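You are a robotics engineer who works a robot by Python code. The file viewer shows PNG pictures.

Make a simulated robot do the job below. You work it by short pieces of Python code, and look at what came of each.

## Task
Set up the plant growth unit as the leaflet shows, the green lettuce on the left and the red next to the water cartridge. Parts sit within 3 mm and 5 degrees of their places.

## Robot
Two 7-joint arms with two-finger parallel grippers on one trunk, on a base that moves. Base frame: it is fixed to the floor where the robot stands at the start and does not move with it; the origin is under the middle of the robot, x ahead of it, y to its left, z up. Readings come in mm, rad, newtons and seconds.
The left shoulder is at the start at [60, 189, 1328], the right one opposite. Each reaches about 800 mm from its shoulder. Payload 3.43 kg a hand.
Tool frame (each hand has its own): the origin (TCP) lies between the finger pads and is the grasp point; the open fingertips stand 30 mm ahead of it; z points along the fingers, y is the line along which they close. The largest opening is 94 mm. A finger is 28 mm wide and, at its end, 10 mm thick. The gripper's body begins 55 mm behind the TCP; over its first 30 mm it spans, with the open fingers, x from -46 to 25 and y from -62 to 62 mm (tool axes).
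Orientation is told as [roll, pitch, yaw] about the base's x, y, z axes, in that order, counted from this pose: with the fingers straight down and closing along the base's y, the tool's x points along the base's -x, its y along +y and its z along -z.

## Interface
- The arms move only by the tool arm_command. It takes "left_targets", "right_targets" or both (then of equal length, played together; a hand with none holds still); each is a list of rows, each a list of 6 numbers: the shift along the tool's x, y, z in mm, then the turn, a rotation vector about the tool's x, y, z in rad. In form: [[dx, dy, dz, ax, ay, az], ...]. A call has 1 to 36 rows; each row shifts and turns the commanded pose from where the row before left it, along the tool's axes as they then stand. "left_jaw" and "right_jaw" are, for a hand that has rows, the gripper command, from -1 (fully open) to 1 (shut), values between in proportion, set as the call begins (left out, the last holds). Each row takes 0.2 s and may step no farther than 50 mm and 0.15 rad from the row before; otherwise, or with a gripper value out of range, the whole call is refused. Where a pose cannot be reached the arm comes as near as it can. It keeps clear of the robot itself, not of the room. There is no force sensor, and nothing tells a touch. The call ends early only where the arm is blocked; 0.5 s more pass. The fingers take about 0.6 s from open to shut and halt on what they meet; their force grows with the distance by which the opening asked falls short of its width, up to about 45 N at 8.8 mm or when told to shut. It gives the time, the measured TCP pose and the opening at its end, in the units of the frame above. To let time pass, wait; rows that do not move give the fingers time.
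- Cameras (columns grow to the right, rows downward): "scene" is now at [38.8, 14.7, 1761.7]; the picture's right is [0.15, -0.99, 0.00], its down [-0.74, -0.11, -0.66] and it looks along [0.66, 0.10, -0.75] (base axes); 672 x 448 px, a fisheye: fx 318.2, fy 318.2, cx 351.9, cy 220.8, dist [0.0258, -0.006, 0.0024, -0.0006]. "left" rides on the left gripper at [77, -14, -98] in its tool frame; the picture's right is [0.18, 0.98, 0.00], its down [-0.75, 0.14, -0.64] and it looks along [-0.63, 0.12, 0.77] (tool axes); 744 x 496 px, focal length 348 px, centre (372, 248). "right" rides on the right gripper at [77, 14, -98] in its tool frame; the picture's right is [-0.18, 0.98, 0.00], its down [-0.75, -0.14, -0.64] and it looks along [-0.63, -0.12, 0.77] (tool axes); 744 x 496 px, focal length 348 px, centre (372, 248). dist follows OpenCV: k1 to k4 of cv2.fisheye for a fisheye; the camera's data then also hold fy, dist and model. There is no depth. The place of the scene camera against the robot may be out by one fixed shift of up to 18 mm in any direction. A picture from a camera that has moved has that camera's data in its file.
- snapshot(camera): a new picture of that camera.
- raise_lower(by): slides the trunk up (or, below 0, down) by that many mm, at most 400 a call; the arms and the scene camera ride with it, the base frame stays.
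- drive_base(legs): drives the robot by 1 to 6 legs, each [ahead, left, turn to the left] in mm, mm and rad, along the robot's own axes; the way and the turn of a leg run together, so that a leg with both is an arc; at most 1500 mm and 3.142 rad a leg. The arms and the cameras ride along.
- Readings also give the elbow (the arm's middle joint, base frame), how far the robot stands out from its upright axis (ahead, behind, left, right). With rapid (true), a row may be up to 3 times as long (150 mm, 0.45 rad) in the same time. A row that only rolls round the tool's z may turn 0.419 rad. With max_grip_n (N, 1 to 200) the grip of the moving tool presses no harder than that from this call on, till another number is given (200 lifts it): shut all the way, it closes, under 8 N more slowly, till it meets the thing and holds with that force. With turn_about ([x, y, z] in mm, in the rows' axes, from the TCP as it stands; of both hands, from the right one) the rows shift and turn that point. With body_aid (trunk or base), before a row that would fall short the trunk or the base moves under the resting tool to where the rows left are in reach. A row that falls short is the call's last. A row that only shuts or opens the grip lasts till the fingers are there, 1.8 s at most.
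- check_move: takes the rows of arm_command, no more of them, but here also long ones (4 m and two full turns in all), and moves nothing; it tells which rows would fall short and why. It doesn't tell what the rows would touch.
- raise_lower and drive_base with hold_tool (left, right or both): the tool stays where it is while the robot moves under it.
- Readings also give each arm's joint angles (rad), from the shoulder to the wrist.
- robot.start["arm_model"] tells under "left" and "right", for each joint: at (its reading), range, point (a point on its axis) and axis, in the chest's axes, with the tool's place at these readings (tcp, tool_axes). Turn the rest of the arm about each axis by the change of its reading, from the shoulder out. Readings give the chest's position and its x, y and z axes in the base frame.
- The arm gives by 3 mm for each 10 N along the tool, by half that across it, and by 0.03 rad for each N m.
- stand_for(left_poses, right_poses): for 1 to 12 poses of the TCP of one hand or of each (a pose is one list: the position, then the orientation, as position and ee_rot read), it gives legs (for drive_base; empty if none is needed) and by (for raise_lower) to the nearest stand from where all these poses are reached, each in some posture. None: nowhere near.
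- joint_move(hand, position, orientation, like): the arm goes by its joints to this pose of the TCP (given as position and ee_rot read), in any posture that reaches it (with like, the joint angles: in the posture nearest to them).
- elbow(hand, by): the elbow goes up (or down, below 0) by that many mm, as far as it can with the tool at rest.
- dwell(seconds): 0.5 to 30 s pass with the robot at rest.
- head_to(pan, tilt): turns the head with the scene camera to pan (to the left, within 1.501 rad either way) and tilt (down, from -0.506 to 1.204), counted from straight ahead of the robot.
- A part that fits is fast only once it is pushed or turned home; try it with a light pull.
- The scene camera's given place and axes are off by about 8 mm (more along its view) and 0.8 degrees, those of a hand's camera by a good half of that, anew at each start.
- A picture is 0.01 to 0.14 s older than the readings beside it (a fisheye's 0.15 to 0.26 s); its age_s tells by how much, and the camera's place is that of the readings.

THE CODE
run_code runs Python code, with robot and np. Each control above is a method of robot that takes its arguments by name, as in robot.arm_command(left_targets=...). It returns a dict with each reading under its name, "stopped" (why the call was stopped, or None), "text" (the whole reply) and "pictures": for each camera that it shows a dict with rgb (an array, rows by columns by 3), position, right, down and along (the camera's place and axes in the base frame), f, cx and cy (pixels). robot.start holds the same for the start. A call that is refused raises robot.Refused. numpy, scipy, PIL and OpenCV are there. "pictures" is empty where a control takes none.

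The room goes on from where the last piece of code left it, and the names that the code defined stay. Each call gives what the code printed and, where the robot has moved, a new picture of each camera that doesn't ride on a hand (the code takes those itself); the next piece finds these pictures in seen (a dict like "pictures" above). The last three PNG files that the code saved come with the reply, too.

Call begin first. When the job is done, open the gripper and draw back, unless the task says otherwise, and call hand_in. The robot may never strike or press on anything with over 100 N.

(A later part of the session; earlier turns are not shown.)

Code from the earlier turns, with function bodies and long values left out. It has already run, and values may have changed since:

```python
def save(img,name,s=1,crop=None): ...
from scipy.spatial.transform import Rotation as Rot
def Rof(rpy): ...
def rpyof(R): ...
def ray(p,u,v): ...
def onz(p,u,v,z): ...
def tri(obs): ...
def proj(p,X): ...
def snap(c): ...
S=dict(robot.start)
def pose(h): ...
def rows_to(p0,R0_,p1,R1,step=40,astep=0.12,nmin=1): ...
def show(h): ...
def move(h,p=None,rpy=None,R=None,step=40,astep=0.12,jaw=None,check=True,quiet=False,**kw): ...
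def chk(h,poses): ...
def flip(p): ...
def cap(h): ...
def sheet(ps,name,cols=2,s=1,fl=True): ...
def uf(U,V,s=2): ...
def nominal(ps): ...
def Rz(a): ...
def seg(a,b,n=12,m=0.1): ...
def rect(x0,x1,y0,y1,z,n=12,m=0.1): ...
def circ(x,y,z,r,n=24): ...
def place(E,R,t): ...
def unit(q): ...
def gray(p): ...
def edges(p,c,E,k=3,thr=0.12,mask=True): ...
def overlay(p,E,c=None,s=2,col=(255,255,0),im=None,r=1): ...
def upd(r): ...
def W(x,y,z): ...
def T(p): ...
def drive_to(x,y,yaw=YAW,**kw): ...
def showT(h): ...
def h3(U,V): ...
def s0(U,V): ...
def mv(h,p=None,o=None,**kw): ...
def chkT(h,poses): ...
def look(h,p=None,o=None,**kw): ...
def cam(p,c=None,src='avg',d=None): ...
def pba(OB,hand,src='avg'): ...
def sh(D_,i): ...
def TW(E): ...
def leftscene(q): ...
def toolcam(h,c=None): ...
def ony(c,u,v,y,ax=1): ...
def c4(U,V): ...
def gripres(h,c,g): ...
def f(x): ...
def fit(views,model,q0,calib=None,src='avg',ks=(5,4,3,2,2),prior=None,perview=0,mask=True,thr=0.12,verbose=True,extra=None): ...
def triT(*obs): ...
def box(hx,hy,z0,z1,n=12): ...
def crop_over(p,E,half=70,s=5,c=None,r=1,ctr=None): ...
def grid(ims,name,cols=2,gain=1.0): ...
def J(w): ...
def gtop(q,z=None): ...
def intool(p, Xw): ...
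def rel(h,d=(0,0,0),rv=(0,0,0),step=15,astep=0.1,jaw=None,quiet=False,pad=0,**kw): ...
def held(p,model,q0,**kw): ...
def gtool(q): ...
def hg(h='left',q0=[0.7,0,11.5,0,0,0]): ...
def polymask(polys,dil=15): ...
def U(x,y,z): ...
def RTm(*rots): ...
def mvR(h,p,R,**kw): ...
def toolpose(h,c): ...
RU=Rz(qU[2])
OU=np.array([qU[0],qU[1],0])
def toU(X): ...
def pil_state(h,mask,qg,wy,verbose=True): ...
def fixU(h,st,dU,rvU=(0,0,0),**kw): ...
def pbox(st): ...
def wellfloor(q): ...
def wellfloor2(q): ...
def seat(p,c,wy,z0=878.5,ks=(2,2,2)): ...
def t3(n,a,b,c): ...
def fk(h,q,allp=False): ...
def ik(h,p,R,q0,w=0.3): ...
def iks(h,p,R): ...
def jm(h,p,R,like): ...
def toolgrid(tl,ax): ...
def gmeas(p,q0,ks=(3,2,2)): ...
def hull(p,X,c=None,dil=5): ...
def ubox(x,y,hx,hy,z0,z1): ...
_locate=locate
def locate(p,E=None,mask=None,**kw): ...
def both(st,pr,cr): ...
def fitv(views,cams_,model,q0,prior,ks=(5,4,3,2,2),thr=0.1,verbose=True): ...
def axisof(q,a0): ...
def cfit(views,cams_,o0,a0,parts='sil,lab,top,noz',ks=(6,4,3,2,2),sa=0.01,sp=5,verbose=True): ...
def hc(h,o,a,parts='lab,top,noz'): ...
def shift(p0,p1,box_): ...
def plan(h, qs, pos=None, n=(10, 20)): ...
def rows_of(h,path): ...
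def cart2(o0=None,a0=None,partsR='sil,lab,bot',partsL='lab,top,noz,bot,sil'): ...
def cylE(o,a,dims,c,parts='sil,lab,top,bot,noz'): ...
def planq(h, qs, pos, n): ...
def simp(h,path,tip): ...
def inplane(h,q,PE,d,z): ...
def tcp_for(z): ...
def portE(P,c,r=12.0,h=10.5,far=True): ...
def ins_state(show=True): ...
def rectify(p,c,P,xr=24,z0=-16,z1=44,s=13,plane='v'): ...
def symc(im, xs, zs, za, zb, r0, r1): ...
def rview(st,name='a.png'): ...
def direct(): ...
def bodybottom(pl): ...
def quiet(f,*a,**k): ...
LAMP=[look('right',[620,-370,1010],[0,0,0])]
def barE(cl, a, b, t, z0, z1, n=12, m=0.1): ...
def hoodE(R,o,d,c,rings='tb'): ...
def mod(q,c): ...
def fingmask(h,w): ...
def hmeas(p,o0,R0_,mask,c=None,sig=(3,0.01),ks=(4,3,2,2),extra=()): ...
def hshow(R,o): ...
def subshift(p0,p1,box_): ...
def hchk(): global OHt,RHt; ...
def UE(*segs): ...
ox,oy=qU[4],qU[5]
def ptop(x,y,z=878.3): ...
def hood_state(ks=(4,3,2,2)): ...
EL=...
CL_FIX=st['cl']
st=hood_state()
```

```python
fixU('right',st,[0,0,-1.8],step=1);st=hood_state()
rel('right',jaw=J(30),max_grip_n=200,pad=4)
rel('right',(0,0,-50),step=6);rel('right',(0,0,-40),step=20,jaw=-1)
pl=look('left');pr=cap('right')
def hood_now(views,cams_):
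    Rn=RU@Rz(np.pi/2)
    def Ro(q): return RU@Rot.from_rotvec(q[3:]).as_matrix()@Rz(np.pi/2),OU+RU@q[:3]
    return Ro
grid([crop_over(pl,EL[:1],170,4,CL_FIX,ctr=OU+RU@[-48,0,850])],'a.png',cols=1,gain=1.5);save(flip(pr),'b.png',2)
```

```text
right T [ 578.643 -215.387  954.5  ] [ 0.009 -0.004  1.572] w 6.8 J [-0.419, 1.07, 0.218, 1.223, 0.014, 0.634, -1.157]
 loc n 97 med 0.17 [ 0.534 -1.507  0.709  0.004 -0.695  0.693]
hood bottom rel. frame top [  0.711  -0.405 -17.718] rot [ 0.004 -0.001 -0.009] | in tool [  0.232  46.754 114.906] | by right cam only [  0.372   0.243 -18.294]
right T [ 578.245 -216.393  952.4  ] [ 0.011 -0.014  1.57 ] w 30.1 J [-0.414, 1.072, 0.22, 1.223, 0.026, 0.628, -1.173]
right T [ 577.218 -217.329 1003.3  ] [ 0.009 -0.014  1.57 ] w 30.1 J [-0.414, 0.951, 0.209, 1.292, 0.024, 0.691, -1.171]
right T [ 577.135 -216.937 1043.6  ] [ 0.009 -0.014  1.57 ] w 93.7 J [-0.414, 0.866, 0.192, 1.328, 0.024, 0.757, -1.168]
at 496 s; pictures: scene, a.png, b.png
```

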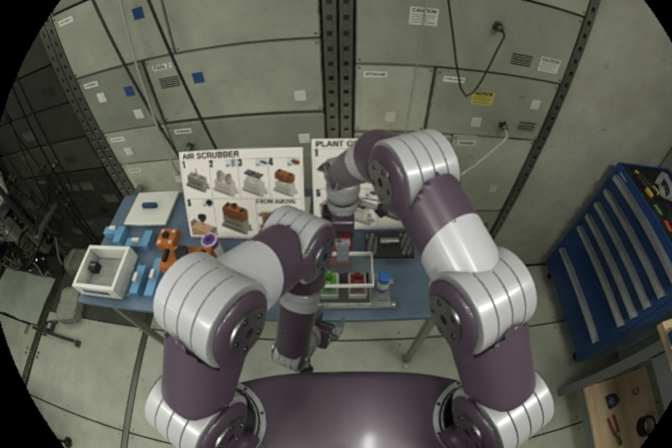

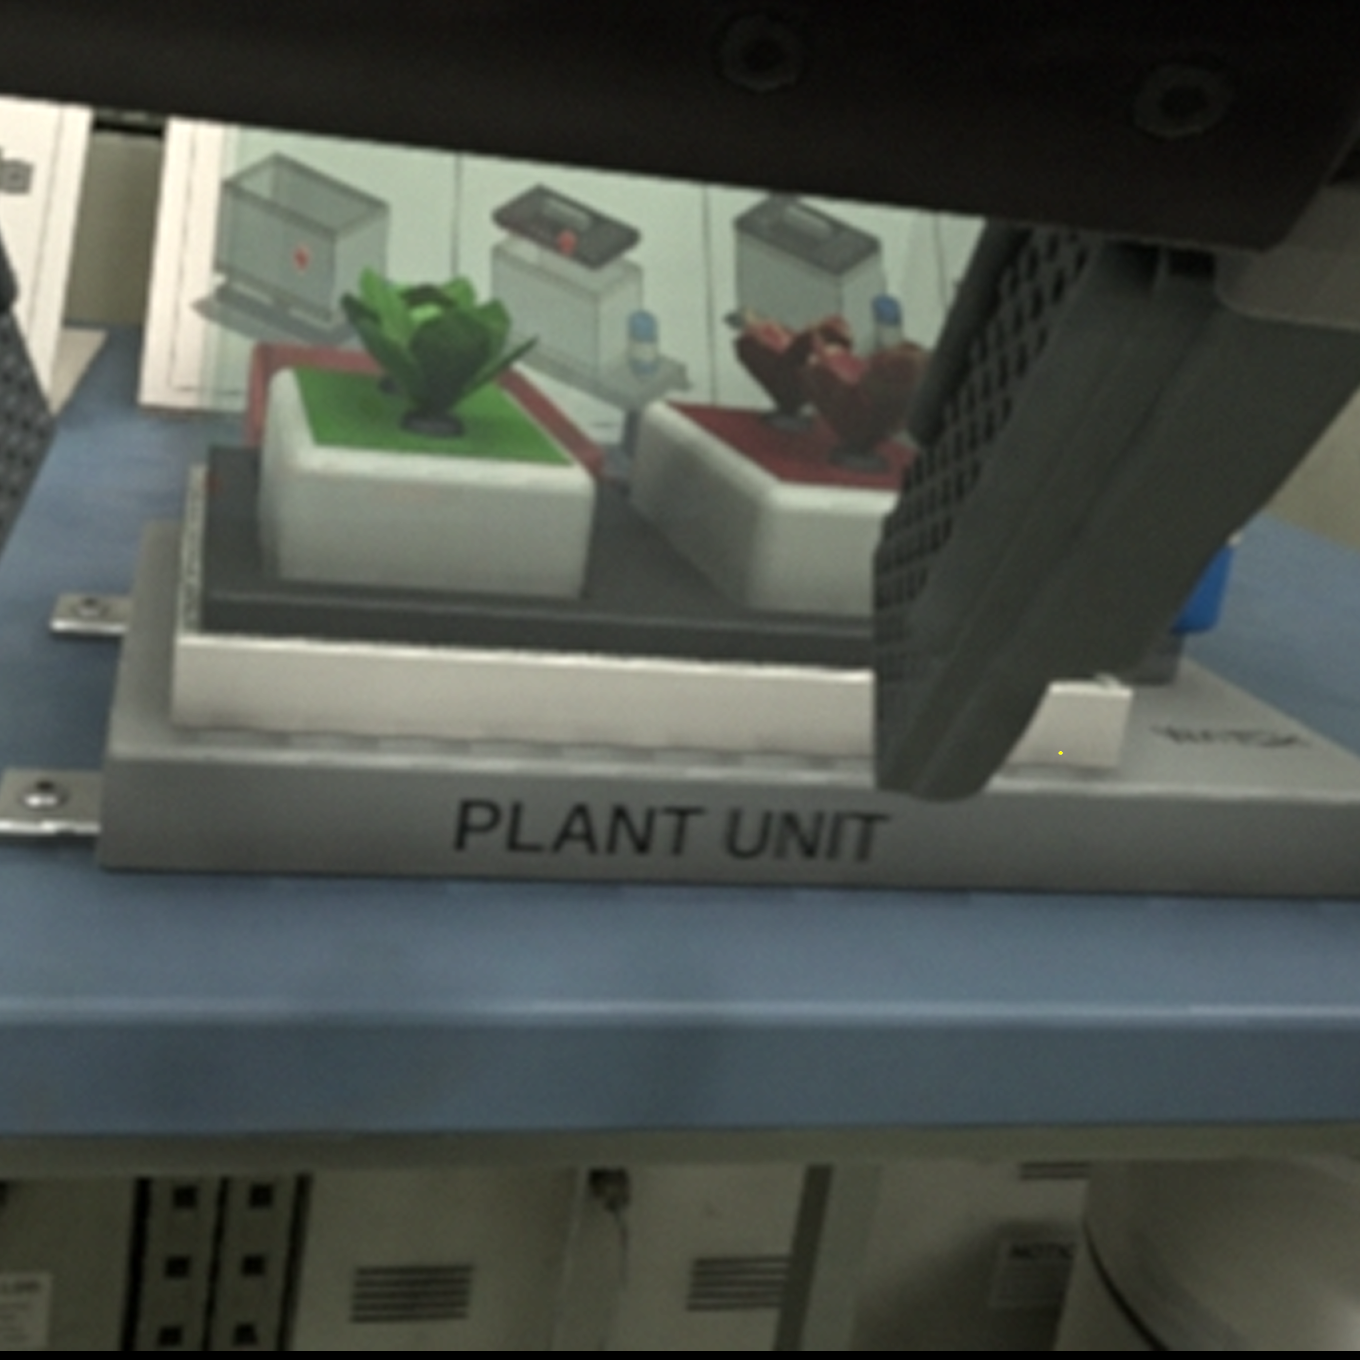

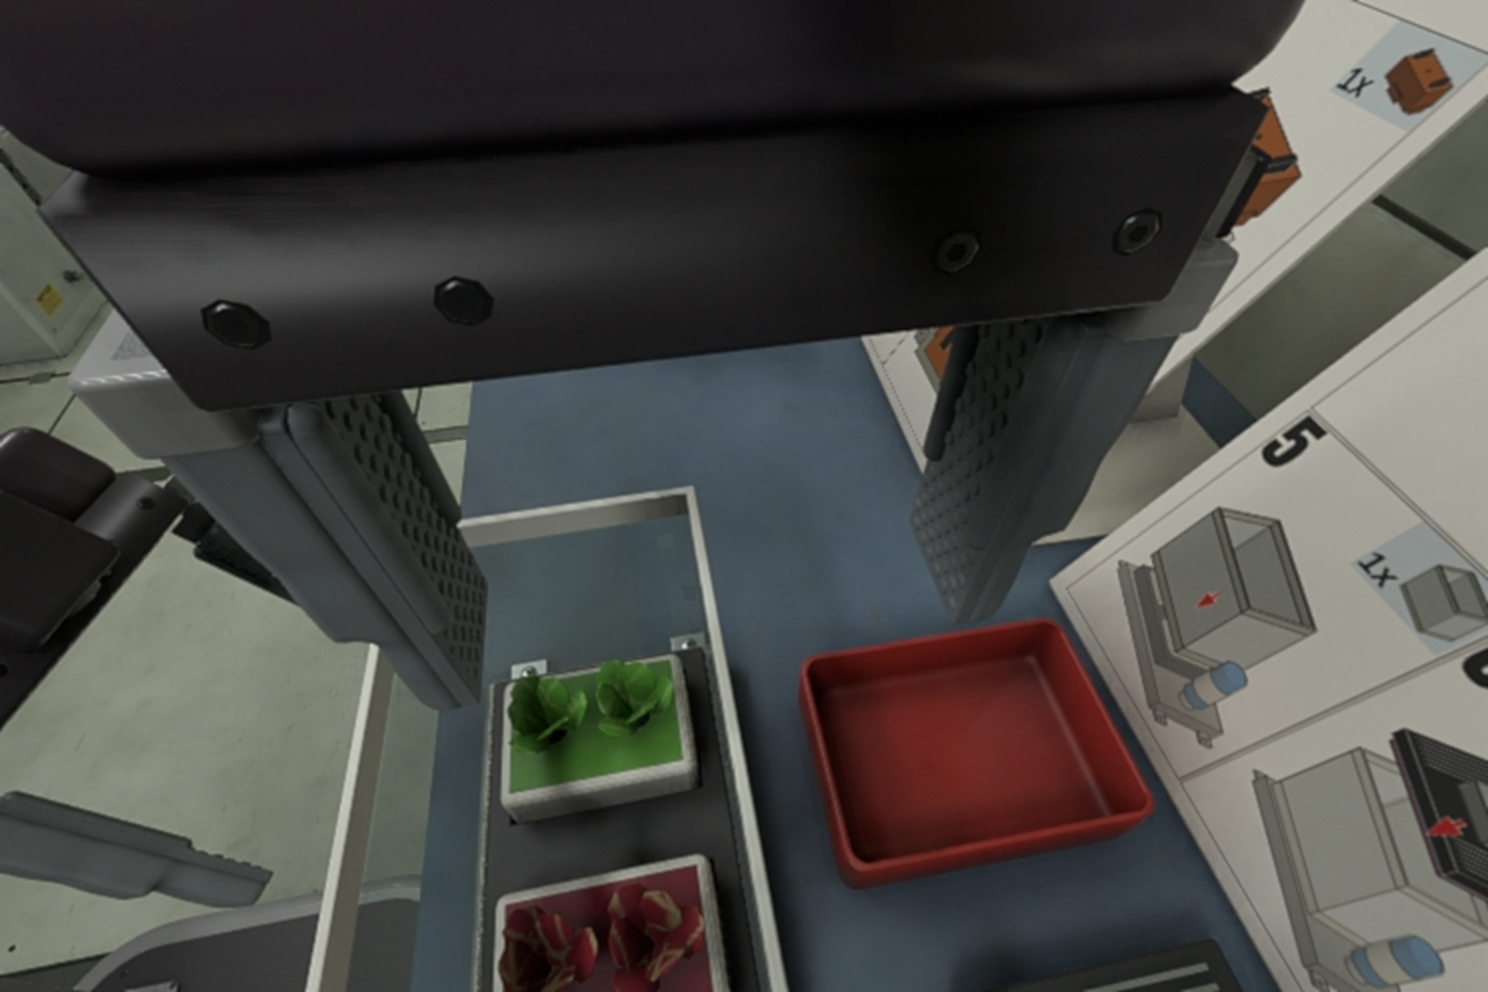

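```python
import inspect
showT('right'); showT('left')
print(len(LAMP), [type(v) for v in LAMP])
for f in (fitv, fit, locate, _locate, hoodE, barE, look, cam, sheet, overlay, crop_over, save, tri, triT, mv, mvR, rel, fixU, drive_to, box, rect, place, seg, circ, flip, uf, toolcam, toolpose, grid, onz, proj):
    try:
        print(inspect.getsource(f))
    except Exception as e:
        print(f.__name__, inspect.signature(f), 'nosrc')
```

```text
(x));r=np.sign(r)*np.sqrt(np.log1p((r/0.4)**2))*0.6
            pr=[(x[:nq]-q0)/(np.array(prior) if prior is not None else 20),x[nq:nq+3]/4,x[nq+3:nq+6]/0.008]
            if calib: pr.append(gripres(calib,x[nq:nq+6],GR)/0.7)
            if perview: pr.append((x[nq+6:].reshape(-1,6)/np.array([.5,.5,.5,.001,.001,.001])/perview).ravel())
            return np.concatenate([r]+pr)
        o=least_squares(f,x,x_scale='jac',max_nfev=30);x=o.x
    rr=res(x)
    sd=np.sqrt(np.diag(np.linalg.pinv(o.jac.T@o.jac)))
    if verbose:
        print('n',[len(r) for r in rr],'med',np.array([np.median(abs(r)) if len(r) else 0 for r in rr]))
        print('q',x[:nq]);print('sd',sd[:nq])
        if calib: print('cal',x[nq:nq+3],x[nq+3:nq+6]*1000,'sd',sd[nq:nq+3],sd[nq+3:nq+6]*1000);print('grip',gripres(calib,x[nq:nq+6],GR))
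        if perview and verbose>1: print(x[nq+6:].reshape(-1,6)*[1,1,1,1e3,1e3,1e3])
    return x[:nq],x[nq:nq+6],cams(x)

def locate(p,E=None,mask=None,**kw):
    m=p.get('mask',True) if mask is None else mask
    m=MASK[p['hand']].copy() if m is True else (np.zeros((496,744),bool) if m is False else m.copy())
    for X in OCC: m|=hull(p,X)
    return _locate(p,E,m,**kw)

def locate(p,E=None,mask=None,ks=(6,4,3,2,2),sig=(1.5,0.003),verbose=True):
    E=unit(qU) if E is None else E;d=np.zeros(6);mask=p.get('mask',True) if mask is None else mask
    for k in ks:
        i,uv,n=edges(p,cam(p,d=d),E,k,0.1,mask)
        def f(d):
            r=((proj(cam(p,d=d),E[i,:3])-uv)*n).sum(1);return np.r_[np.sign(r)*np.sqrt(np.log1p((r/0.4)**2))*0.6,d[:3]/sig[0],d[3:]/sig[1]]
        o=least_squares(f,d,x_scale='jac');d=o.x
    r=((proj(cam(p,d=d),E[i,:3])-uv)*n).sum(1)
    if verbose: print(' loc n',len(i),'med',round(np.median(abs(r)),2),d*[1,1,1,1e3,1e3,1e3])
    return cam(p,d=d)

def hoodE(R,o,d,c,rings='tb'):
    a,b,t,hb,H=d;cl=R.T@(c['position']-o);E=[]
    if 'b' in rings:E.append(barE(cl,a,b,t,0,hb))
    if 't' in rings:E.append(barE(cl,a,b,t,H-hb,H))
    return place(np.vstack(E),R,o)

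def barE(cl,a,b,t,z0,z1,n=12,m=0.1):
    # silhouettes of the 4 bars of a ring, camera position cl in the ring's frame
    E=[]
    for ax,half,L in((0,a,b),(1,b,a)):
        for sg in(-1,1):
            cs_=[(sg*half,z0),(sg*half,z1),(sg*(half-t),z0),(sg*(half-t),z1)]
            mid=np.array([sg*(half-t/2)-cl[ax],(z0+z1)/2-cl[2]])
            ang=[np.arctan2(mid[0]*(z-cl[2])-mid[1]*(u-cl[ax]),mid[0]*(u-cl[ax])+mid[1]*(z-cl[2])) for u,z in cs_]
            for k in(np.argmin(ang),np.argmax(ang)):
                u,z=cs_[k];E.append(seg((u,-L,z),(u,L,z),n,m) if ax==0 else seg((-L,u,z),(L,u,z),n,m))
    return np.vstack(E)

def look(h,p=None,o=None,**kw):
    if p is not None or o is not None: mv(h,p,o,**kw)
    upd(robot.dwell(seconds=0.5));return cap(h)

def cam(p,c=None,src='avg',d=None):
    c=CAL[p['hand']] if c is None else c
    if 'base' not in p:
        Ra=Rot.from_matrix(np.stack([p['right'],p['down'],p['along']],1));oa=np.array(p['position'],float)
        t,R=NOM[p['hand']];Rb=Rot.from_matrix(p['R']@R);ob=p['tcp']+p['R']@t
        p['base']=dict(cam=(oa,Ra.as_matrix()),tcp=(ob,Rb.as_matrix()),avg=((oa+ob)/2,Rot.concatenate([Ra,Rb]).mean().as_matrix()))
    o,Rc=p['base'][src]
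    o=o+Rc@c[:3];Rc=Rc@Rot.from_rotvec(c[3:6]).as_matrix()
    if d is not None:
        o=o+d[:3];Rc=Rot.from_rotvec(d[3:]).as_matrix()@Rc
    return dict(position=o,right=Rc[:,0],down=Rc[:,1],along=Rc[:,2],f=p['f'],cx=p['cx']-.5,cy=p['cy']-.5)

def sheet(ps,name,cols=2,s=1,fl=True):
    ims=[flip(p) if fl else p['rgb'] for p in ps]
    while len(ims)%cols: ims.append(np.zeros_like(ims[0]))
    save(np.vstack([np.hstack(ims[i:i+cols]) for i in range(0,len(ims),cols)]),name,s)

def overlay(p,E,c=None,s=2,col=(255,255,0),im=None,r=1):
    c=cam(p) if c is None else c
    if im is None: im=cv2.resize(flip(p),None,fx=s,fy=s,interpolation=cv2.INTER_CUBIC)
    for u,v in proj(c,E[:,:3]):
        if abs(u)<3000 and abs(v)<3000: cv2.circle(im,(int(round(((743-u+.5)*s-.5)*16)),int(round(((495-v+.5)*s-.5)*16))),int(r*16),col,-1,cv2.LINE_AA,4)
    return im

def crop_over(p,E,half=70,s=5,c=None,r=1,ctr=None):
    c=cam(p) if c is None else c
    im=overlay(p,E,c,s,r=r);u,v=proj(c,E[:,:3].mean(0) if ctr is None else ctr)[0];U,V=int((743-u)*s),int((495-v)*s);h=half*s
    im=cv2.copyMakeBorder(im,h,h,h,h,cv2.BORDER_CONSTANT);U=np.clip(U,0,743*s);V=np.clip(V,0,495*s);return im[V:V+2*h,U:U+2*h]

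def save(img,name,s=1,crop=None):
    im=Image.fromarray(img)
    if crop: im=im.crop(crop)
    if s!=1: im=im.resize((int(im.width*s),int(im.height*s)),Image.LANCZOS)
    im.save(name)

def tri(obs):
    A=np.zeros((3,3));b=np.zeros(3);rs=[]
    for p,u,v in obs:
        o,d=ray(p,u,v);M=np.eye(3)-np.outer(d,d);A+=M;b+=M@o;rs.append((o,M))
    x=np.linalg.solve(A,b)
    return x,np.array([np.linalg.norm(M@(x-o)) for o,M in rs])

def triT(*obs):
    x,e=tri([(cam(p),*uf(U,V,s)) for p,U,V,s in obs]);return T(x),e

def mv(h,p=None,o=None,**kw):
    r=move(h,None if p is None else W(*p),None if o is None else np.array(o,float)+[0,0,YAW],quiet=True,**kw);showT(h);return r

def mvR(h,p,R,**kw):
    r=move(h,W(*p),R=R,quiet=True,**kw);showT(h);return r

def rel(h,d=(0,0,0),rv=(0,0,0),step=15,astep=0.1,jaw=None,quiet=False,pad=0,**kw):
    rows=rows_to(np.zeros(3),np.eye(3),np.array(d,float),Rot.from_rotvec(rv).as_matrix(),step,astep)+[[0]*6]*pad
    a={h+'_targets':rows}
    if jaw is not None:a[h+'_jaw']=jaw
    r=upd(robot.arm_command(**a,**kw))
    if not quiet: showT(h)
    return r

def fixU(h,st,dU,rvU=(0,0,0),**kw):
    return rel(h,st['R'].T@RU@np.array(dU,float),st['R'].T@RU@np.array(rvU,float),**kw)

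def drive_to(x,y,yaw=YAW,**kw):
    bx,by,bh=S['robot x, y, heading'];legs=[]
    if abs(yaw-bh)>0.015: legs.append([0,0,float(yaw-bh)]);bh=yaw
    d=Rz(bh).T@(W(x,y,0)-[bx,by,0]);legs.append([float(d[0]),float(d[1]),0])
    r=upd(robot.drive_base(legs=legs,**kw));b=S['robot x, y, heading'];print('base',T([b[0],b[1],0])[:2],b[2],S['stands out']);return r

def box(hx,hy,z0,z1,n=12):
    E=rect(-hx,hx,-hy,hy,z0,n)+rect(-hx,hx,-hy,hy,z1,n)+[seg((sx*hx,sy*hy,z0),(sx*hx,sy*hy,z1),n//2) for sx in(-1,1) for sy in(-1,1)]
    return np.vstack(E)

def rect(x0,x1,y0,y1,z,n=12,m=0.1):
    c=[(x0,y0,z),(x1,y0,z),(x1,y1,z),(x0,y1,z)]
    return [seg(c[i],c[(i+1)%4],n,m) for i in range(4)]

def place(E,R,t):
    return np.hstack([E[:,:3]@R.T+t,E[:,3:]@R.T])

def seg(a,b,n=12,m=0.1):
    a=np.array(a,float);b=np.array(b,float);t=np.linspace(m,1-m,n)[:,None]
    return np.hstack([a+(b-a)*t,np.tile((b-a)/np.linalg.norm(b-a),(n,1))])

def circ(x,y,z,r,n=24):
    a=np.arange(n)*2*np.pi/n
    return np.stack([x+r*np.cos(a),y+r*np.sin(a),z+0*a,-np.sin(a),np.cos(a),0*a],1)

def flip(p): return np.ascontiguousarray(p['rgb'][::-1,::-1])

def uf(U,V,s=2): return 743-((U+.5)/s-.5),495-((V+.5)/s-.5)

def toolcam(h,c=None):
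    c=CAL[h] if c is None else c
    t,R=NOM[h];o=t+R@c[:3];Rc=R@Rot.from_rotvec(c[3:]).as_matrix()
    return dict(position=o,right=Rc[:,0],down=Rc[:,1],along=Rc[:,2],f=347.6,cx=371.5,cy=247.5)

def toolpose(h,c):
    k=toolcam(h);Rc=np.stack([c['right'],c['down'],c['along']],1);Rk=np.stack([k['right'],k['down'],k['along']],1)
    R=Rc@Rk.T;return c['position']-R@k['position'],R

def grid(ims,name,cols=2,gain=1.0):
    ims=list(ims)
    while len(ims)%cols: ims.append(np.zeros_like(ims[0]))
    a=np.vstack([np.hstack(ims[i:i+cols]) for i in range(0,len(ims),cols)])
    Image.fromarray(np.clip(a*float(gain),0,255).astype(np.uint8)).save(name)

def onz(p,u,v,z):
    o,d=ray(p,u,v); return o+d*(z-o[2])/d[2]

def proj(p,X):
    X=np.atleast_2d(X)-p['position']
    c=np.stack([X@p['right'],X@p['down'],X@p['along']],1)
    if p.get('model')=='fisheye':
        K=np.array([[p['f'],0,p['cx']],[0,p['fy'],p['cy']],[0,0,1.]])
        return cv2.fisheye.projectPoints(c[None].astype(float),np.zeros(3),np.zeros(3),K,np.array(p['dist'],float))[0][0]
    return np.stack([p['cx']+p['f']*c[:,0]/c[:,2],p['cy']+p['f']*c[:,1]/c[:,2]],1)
at 496 s; pictures: none, as the robot has not moved
```

```python
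for p in LAMP: print(T(p['tcp']), T(cam(p)['position']))
sheet(LAMP,'a.png',cols=2,s=1.2)
sc=robot.snapshot(camera='scene')['pictures']['scene']
save(sc['rgb'],'b.png',2)
```

```text
[ 620.255 -369.081 1011.6  ] [ 545.527 -362.649 1106.977]
[ 638.635 -333.134  961.3  ] [ 572.408 -370.744 1056.401]
[ 629.449 -417.734  988.8  ] [ 602.09  -489.03  1084.327]
at 496 s; pictures: a.png, b.png
```

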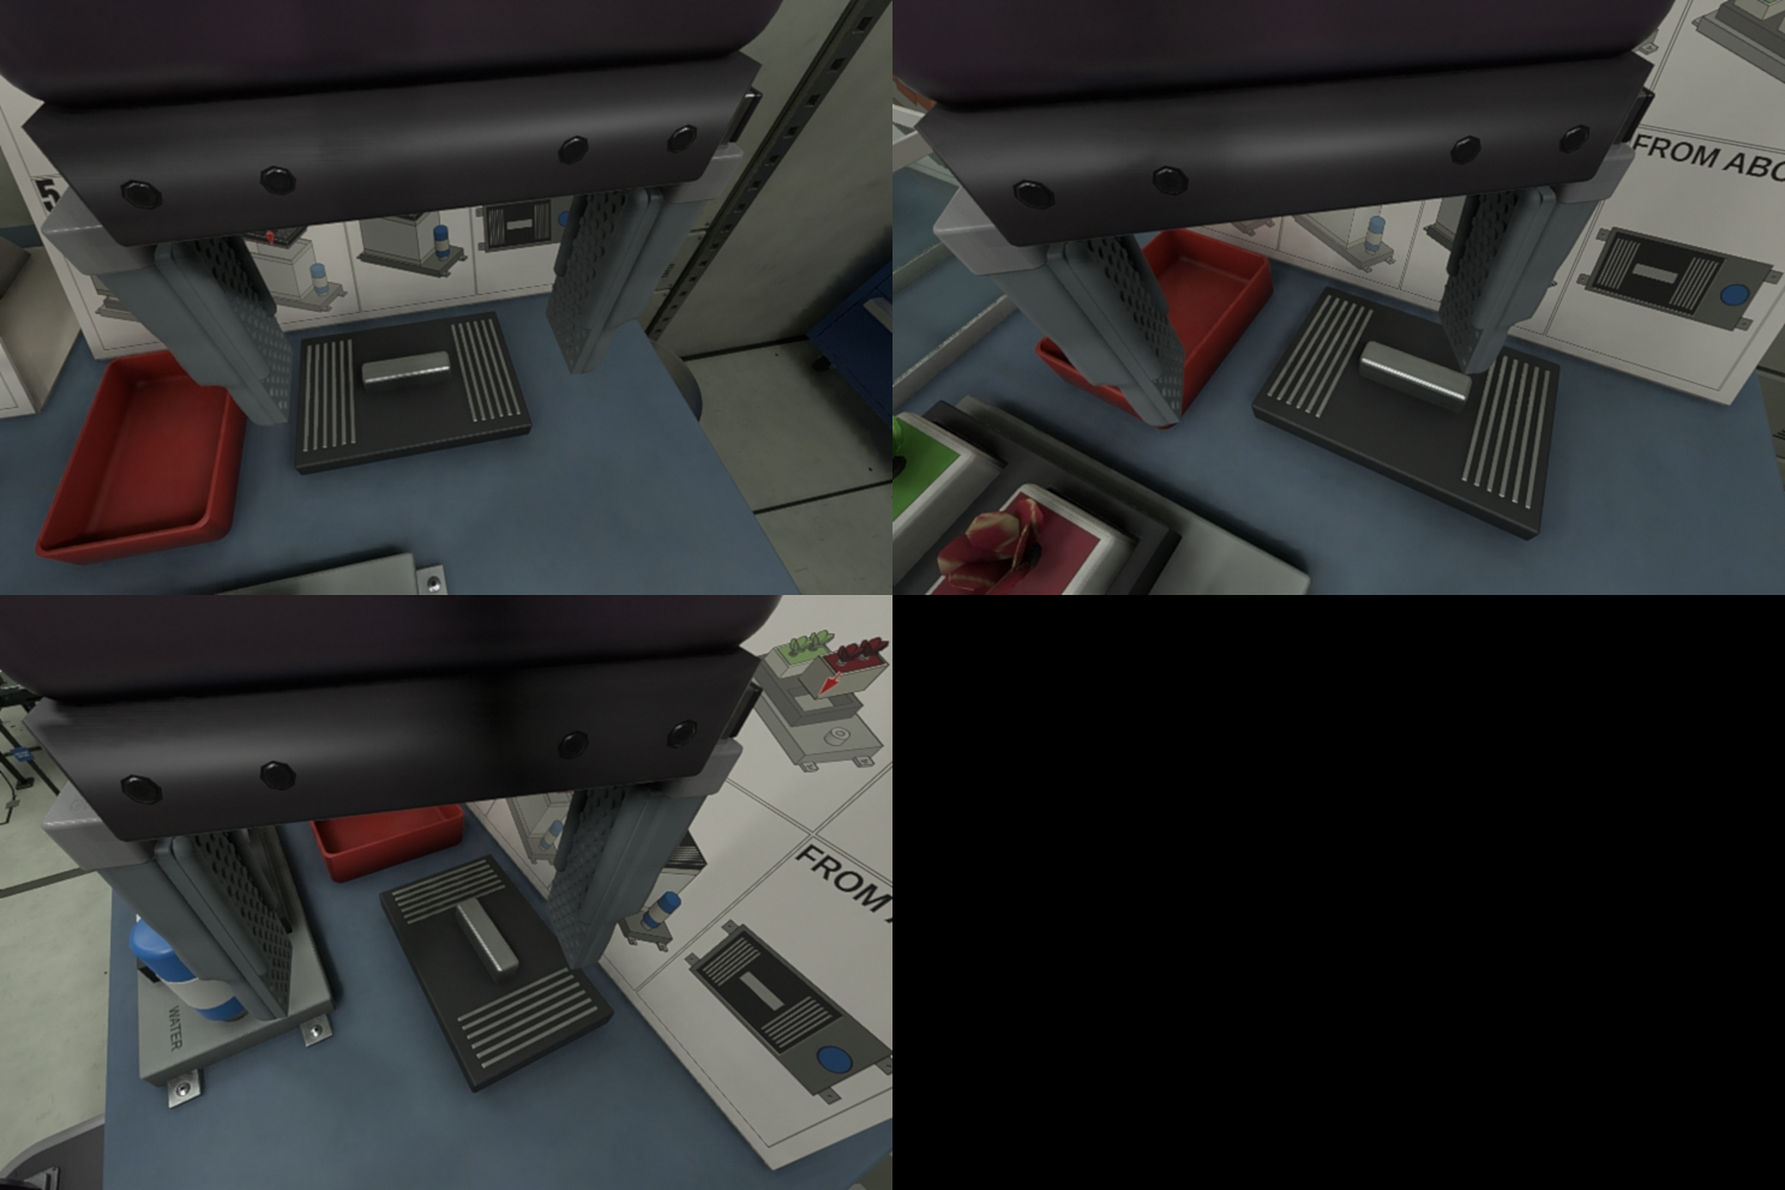

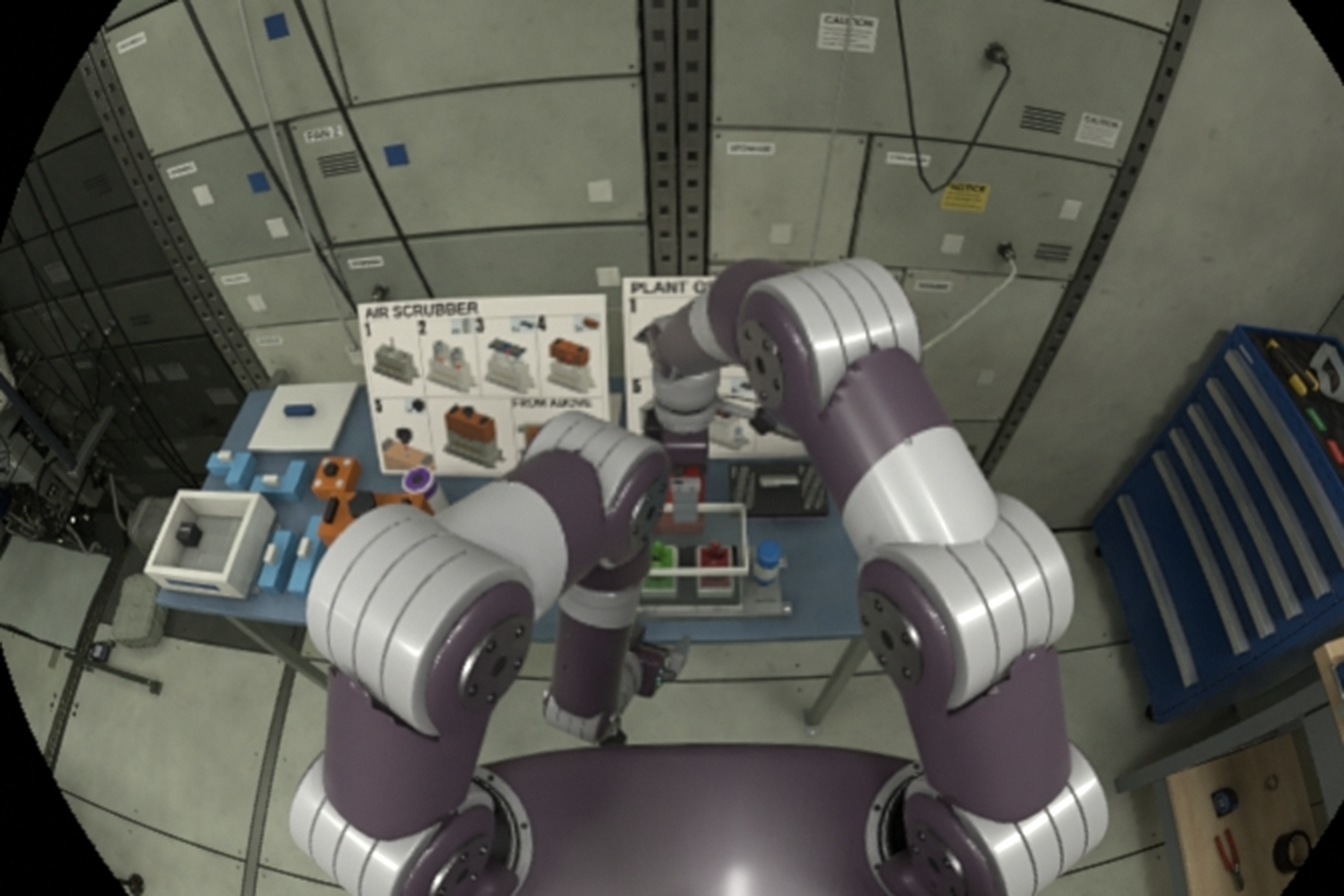

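```python
A,B,C=LAMP
pts={'nl':[(295,465),(360,403),(380,297)],'nr':[(531,424),(646,531),(473,487)],'fr':[(495,313),(667,366),(613,416)],'fl':[(303,336),(433,287),(492,260)]}
for k,v in pts.items(): print(k,triT(*[(p,u,w,1.2) for p,(u,w) in zip(LAMP,v)]))
ims=[]
for p in LAMP:
    ims.append(crop_over(p,np.array([[*W(675,-370,850),1,0,0]]),half=140,s=3,r=0.5))
grid(ims,'a.png',cols=3,gain=1.7)
```

```text
nl (array([ 644.585, -285.678,  845.11 ]), array([0.329, 1.076, 1.201]))
nr (array([ 643.684, -435.227,  846.433]), array([0.419, 1.383, 1.069]))
fr (array([ 738.735, -435.852,  843.485]), array([1.04 , 1.009, 0.089]))
fl (array([ 741.389, -285.285,  841.93 ]), array([1.93 , 1.275, 1.335]))
at 496 s; pictures: none, as the robot has not moved
```

View a.png

```text
The path a.png is not an absolute path, it should start with `/`. Maybe you meant /a.png?
```

```python
ims=[]
for p in LAMP:
    ims.append(crop_over(p,np.array([[*W(692,-360,845),1,0,0]]),half=140,s=3,r=0.5))
grid(ims+[np.zeros_like(ims[0])],'a2.png',cols=2,gain=1.7)
```

```text
at 496 s; pictures: a2.png
```

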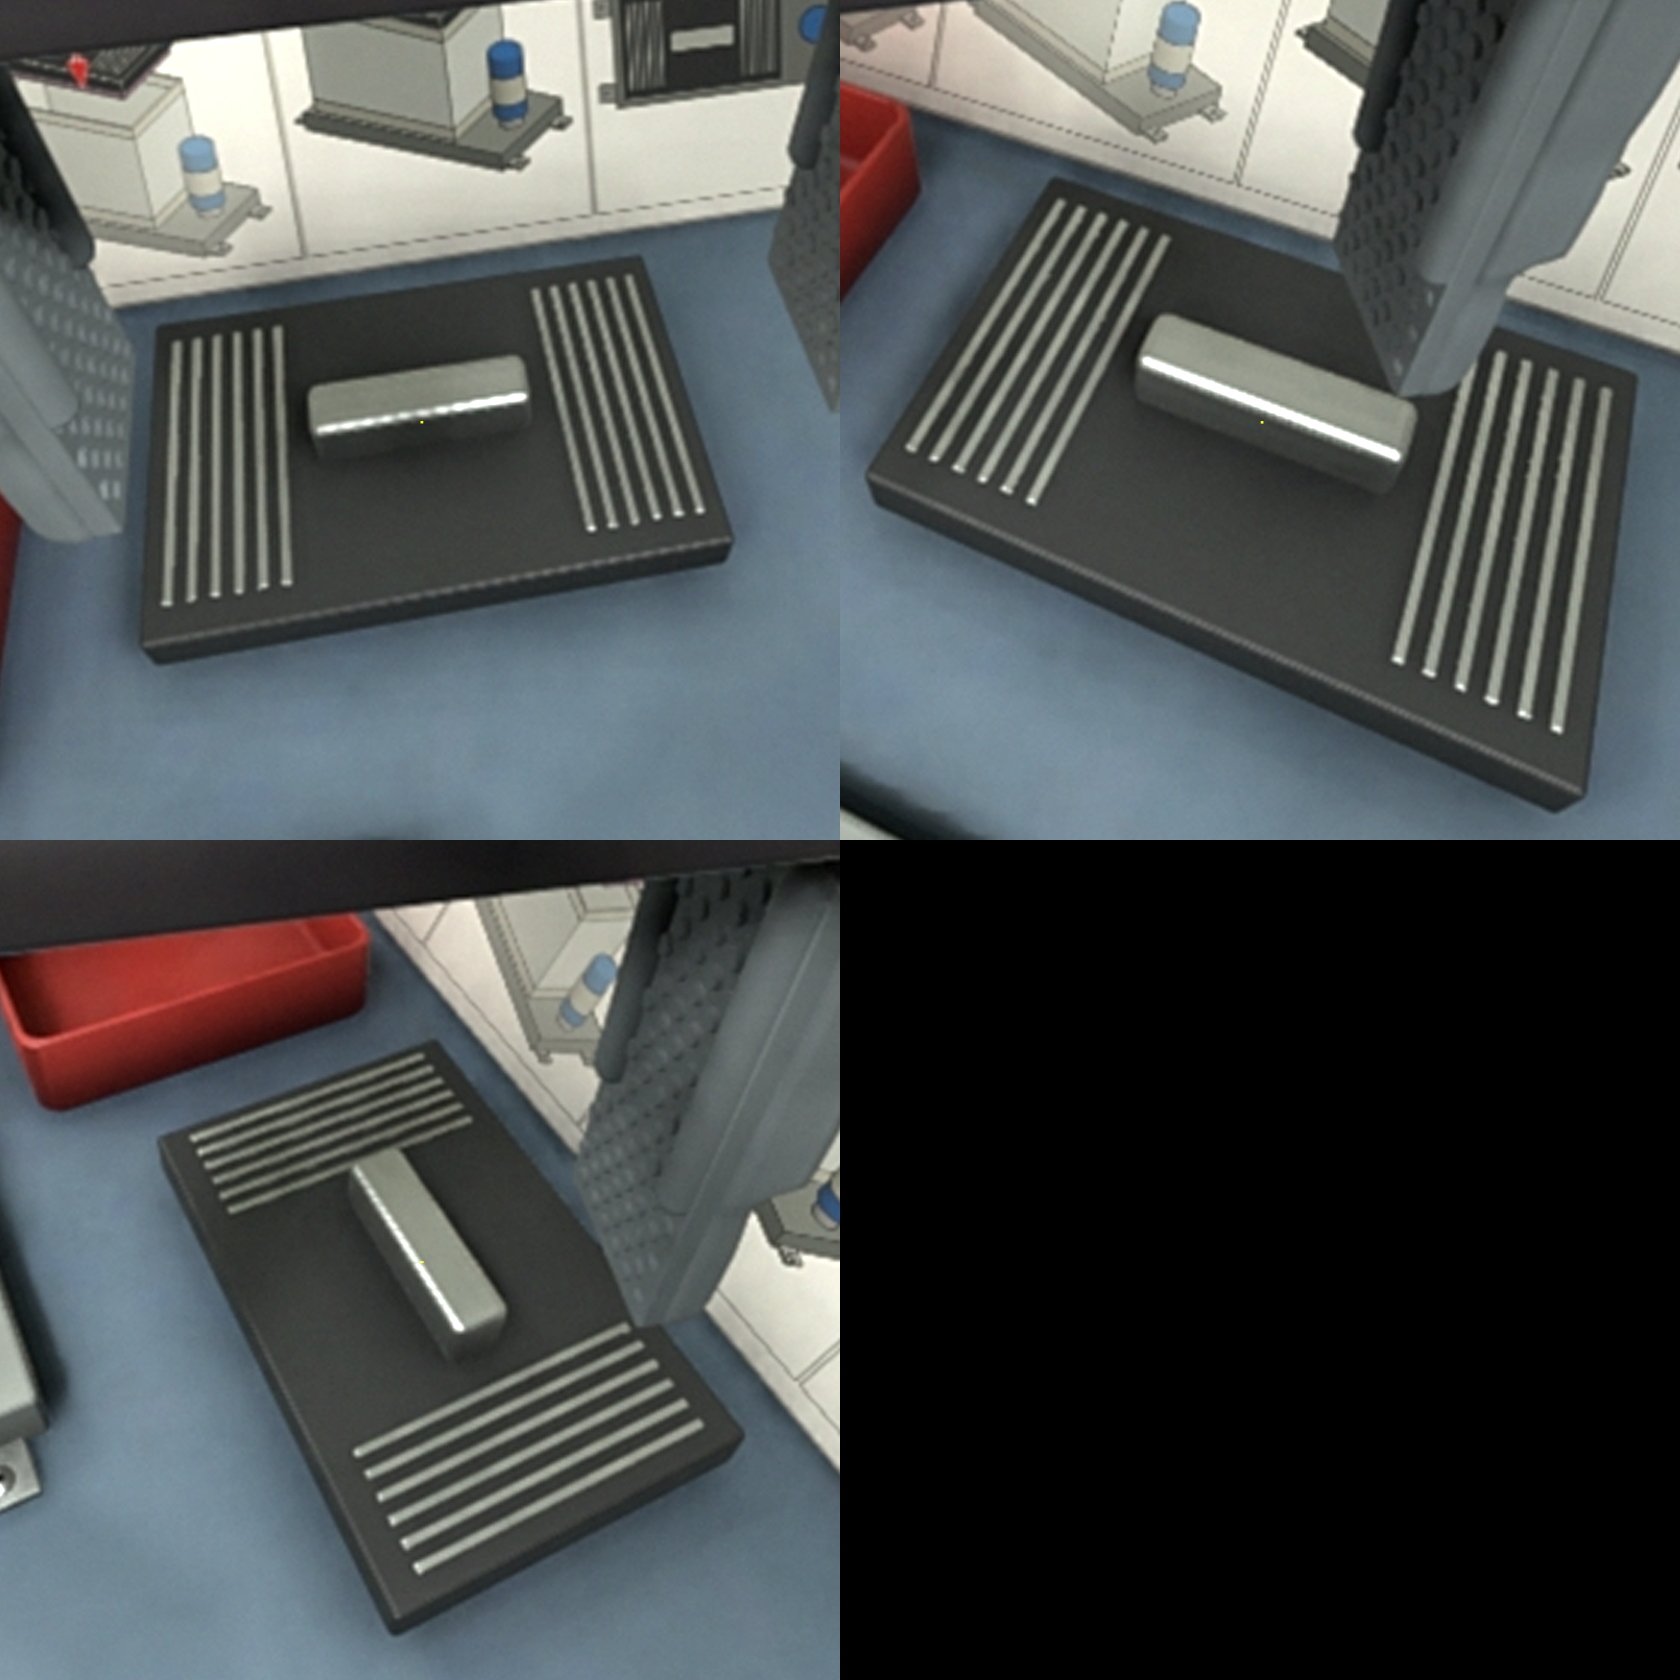

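```python
def c2f(p,ctr,half,s,a,b):
    u,v=proj(cam(p),ctr)[0];U,V=int((743-u)*s),int((495-v)*s);h=half*s
    return (p,a+U-h,b+V-h,s)
ctr=W(692,-360,845)
def t3(*v):
    offs=[(0,0),(840,0),(0,840)]
    return triT(*[c2f(p,ctr,140,3,w[0]-o[0],w[1]-o[1]) for p,w,o in zip(LAMP,v,offs) if w is not None])
P={'nl':t3((141,644),(866,476),(158,1139)),'nr':t3((733,538),(1586,795),(391,1619)),'fr':t3((641,256),(1637,376),(744,1436)),'fl':t3((157,325),(1055,179),(436,1040)),
'nl_b':t3((157,664),(878,505),(166,1168)),'nr_b':t3((724,562),(1558,813),(397,1636)),
'fin0n':t3((167,604),(911,449),(194,1137)),'fin5n':t3((287,583),(1032,501),(231,1210)),'fin6n':t3((591,528),(1399,661),(358,1452)),'fin11n':t3((700,510),(1557,730),(419,1567)),
'fin0f':t3((177,341),(1062,200),(423,1055)),'fin5f':t3((279,326),(1166,236),(471,1119)),'fin6f':t3((535,289),None,(630,1326)),'fin11f':t3((629,275),(1607,388),(702,1422)),
'h_nl':t3((315,431),(1144,357),(355,1171)),'h_nr':t3((527,397),(1401,458),(459,1330)),'h_fl':t3((310,385),(1162,313),(397,1149)),'h_fr':t3((519,355),(1417,399),(506,1308)),
'h_nr_b':t3((524,425),(1389,493),(457,1361))}
for k,v in P.items(): print(k,v)
for a,b in((200,297),(700,228)):
    p,U_,V_,s=c2f(LAMP[0],ctr,140,3,a,b);print(T(onz(cam(p),*uf(U_,V_,s),820)))
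for a,b in((1000,176),(1650,345)):
    p,U_,V_,s=c2f(LAMP[1],ctr,140,3,a-840,b);print(T(onz(cam(p),*uf(U_,V_,s),820)))
```

```text
nl (array([ 644.064, -285.06 ,  842.773]), array([0.645, 0.816, 1.419]))
nr (array([ 643.414, -436.231,  844.942]), array([0.506, 1.394, 1.766]))
fr (array([ 739.839, -436.392,  842.641]), array([0.189, 0.897, 0.864]))
fl (array([ 739.849, -285.322,  842.871]), array([0.711, 0.53 , 0.977]))
nl_b (array([ 644.39 , -284.875,  827.4  ]), array([0.455, 0.75 , 0.86 ]))
nr_b (array([ 644.625, -436.732,  827.328]), array([0.604, 0.903, 0.477]))
fin0n (array([ 652.918, -291.392,  844.884]), array([0.323, 0.81 , 0.589]))
fin5n (array([ 652.719, -321.287,  845.276]), array([0.328, 0.969, 0.767]))
fin6n (array([ 652.906, -400.225,  845.213]), array([0.2  , 0.744, 0.757]))
fin11n (array([ 652.969, -429.809,  844.868]), array([0.308, 0.761, 0.539]))
fin0f (array([ 730.972, -291.968,  846.086]), array([0.253, 0.801, 1.016]))
fin5f (array([ 731.008, -321.684,  845.93 ]), array([0.189, 0.968, 1.089]))
fin6f (array([ 731.913, -400.299,  843.819]), array([0.295, 0.295]))
fin11f (array([ 731.353, -429.804,  845.492]), array([0.254, 1.034, 0.78 ]))
h_nl (array([ 686.653, -332.495,  858.74 ]), array([0.436, 1.814, 1.917]))
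h_nr (array([ 685.564, -389.193,  860.973]), array([0.266, 1.062, 0.936]))
h_fl (array([ 699.607, -331.914,  859.937]), array([0.608, 0.704, 1.304]))
h_fr (array([ 698.818, -389.219,  862.038]), array([0.597, 1.752, 1.206]))
h_nr_b (array([ 686.498, -389.376,  844.188]), array([1.079, 1.196, 0.627]))
[ 766.338 -291.812  820.   ]
[ 764.773 -466.236  820.   ]
[ 752.67  -260.668  820.   ]
[ 770.154 -445.555  820.   ]
at 496 s; pictures: none, as the robot has not moved
```

```python
r=mvR('left',(412,-40,915),RTm(('y',-0.72),('z',-0.15)),step=20);print(r['stopped'])
r=mvR('left',(420,10,980),RTm(('y',-0.65)),step=20);print(r['stopped'])
print(S['stands out'])
```

```text
left T [411.665 -38.843 916.9  ] [ 0.003 -0.719 -0.157] w 93.9 J [0.145, 0.714, 1.079, 1.868, -0.209, -1.225, -0.162]
None
left T [419.862   8.831 978.8  ] [-0.002 -0.653  0.   ] w 93.9 J [0.29, 0.461, 0.937, 2.103, -0.213, -1.002, -0.12]
None
[569.0, 257.0, 315.0, 274.0]
at 500 s; pictures: scene
```

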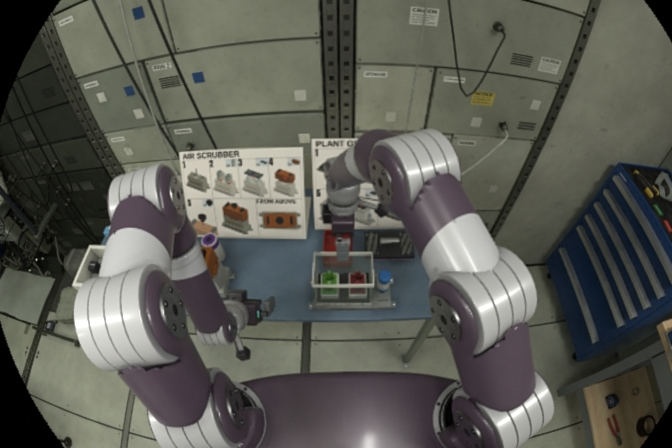

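```python
r=drive_to(145,-233);print(r['stopped']);showT('left');showT('right')
chkT('right',[((660,-361,1044),(0,0,np.pi/2)),((692,-361,960),(0,0,np.pi/2)),((692,-361,875),(0,0,np.pi/2)),((692,-361,1050),(0,0,np.pi/2)),((530,-216,1050),(0,0,np.pi/2)),((530,-216,1005),(0,0,np.pi/2))]);
```

```text
base [ 148.877 -232.885] -0.206 [569.0, 251.0, 315.0, 274.0]
None
left T [494.964   8.656 978.9  ] [-0.002 -0.653  0.   ] w 93.9 J [0.291, 0.461, 0.939, 2.103, -0.213, -1.005, -0.122]
right T [ 652.977 -218.181 1044.6  ] [ 0.009 -0.014  1.57 ] w 93.7 J [-0.414, 0.862, 0.192, 1.332, 0.024, 0.756, -1.168]
every row is in reach
at 502 s; pictures: scene
```

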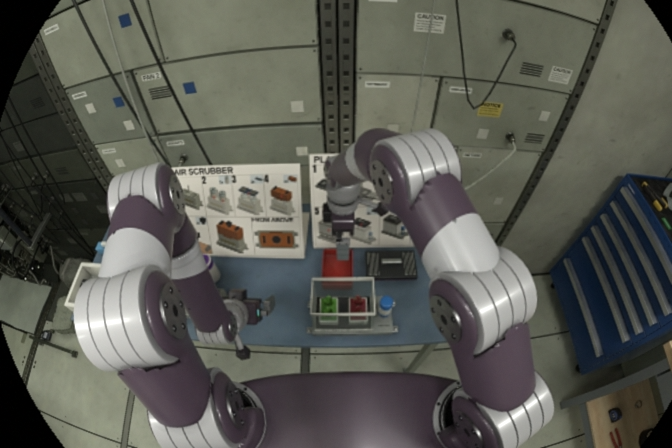

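```python
LV=[]
mv('right',(680,-361,1044),(0,0,np.pi/2),step=25)
mv('right',(692,-361,970),(0,0,np.pi/2),step=15,jaw=J(60));LV.append(look('right'))
mv('right',(692,-361,925),(0,0,np.pi/2),step=10);LV.append(look('right'))
sheet(LV,'a.png',cols=2,s=1.3)
```

```text
right T [ 678.659 -361.48  1046.4  ] [-0.003 -0.001  1.572] w 93.7 J [-0.115, 0.803, 0.232, 1.396, 0.003, 0.705, -1.454]
right T [ 695.247 -361.097  966.7  ] [ 0.001 -0.002  1.574] w 59.9 J [-0.113, 1.026, 0.243, 1.232, 0.002, 0.641, -1.456]
right T [ 690.127 -359.637  926.2  ] [0.003 0.    1.565] w 59.9 J [-0.115, 1.122, 0.258, 1.175, 0.002, 0.588, -1.443]
at 508 s; pictures: scene, a.png
```

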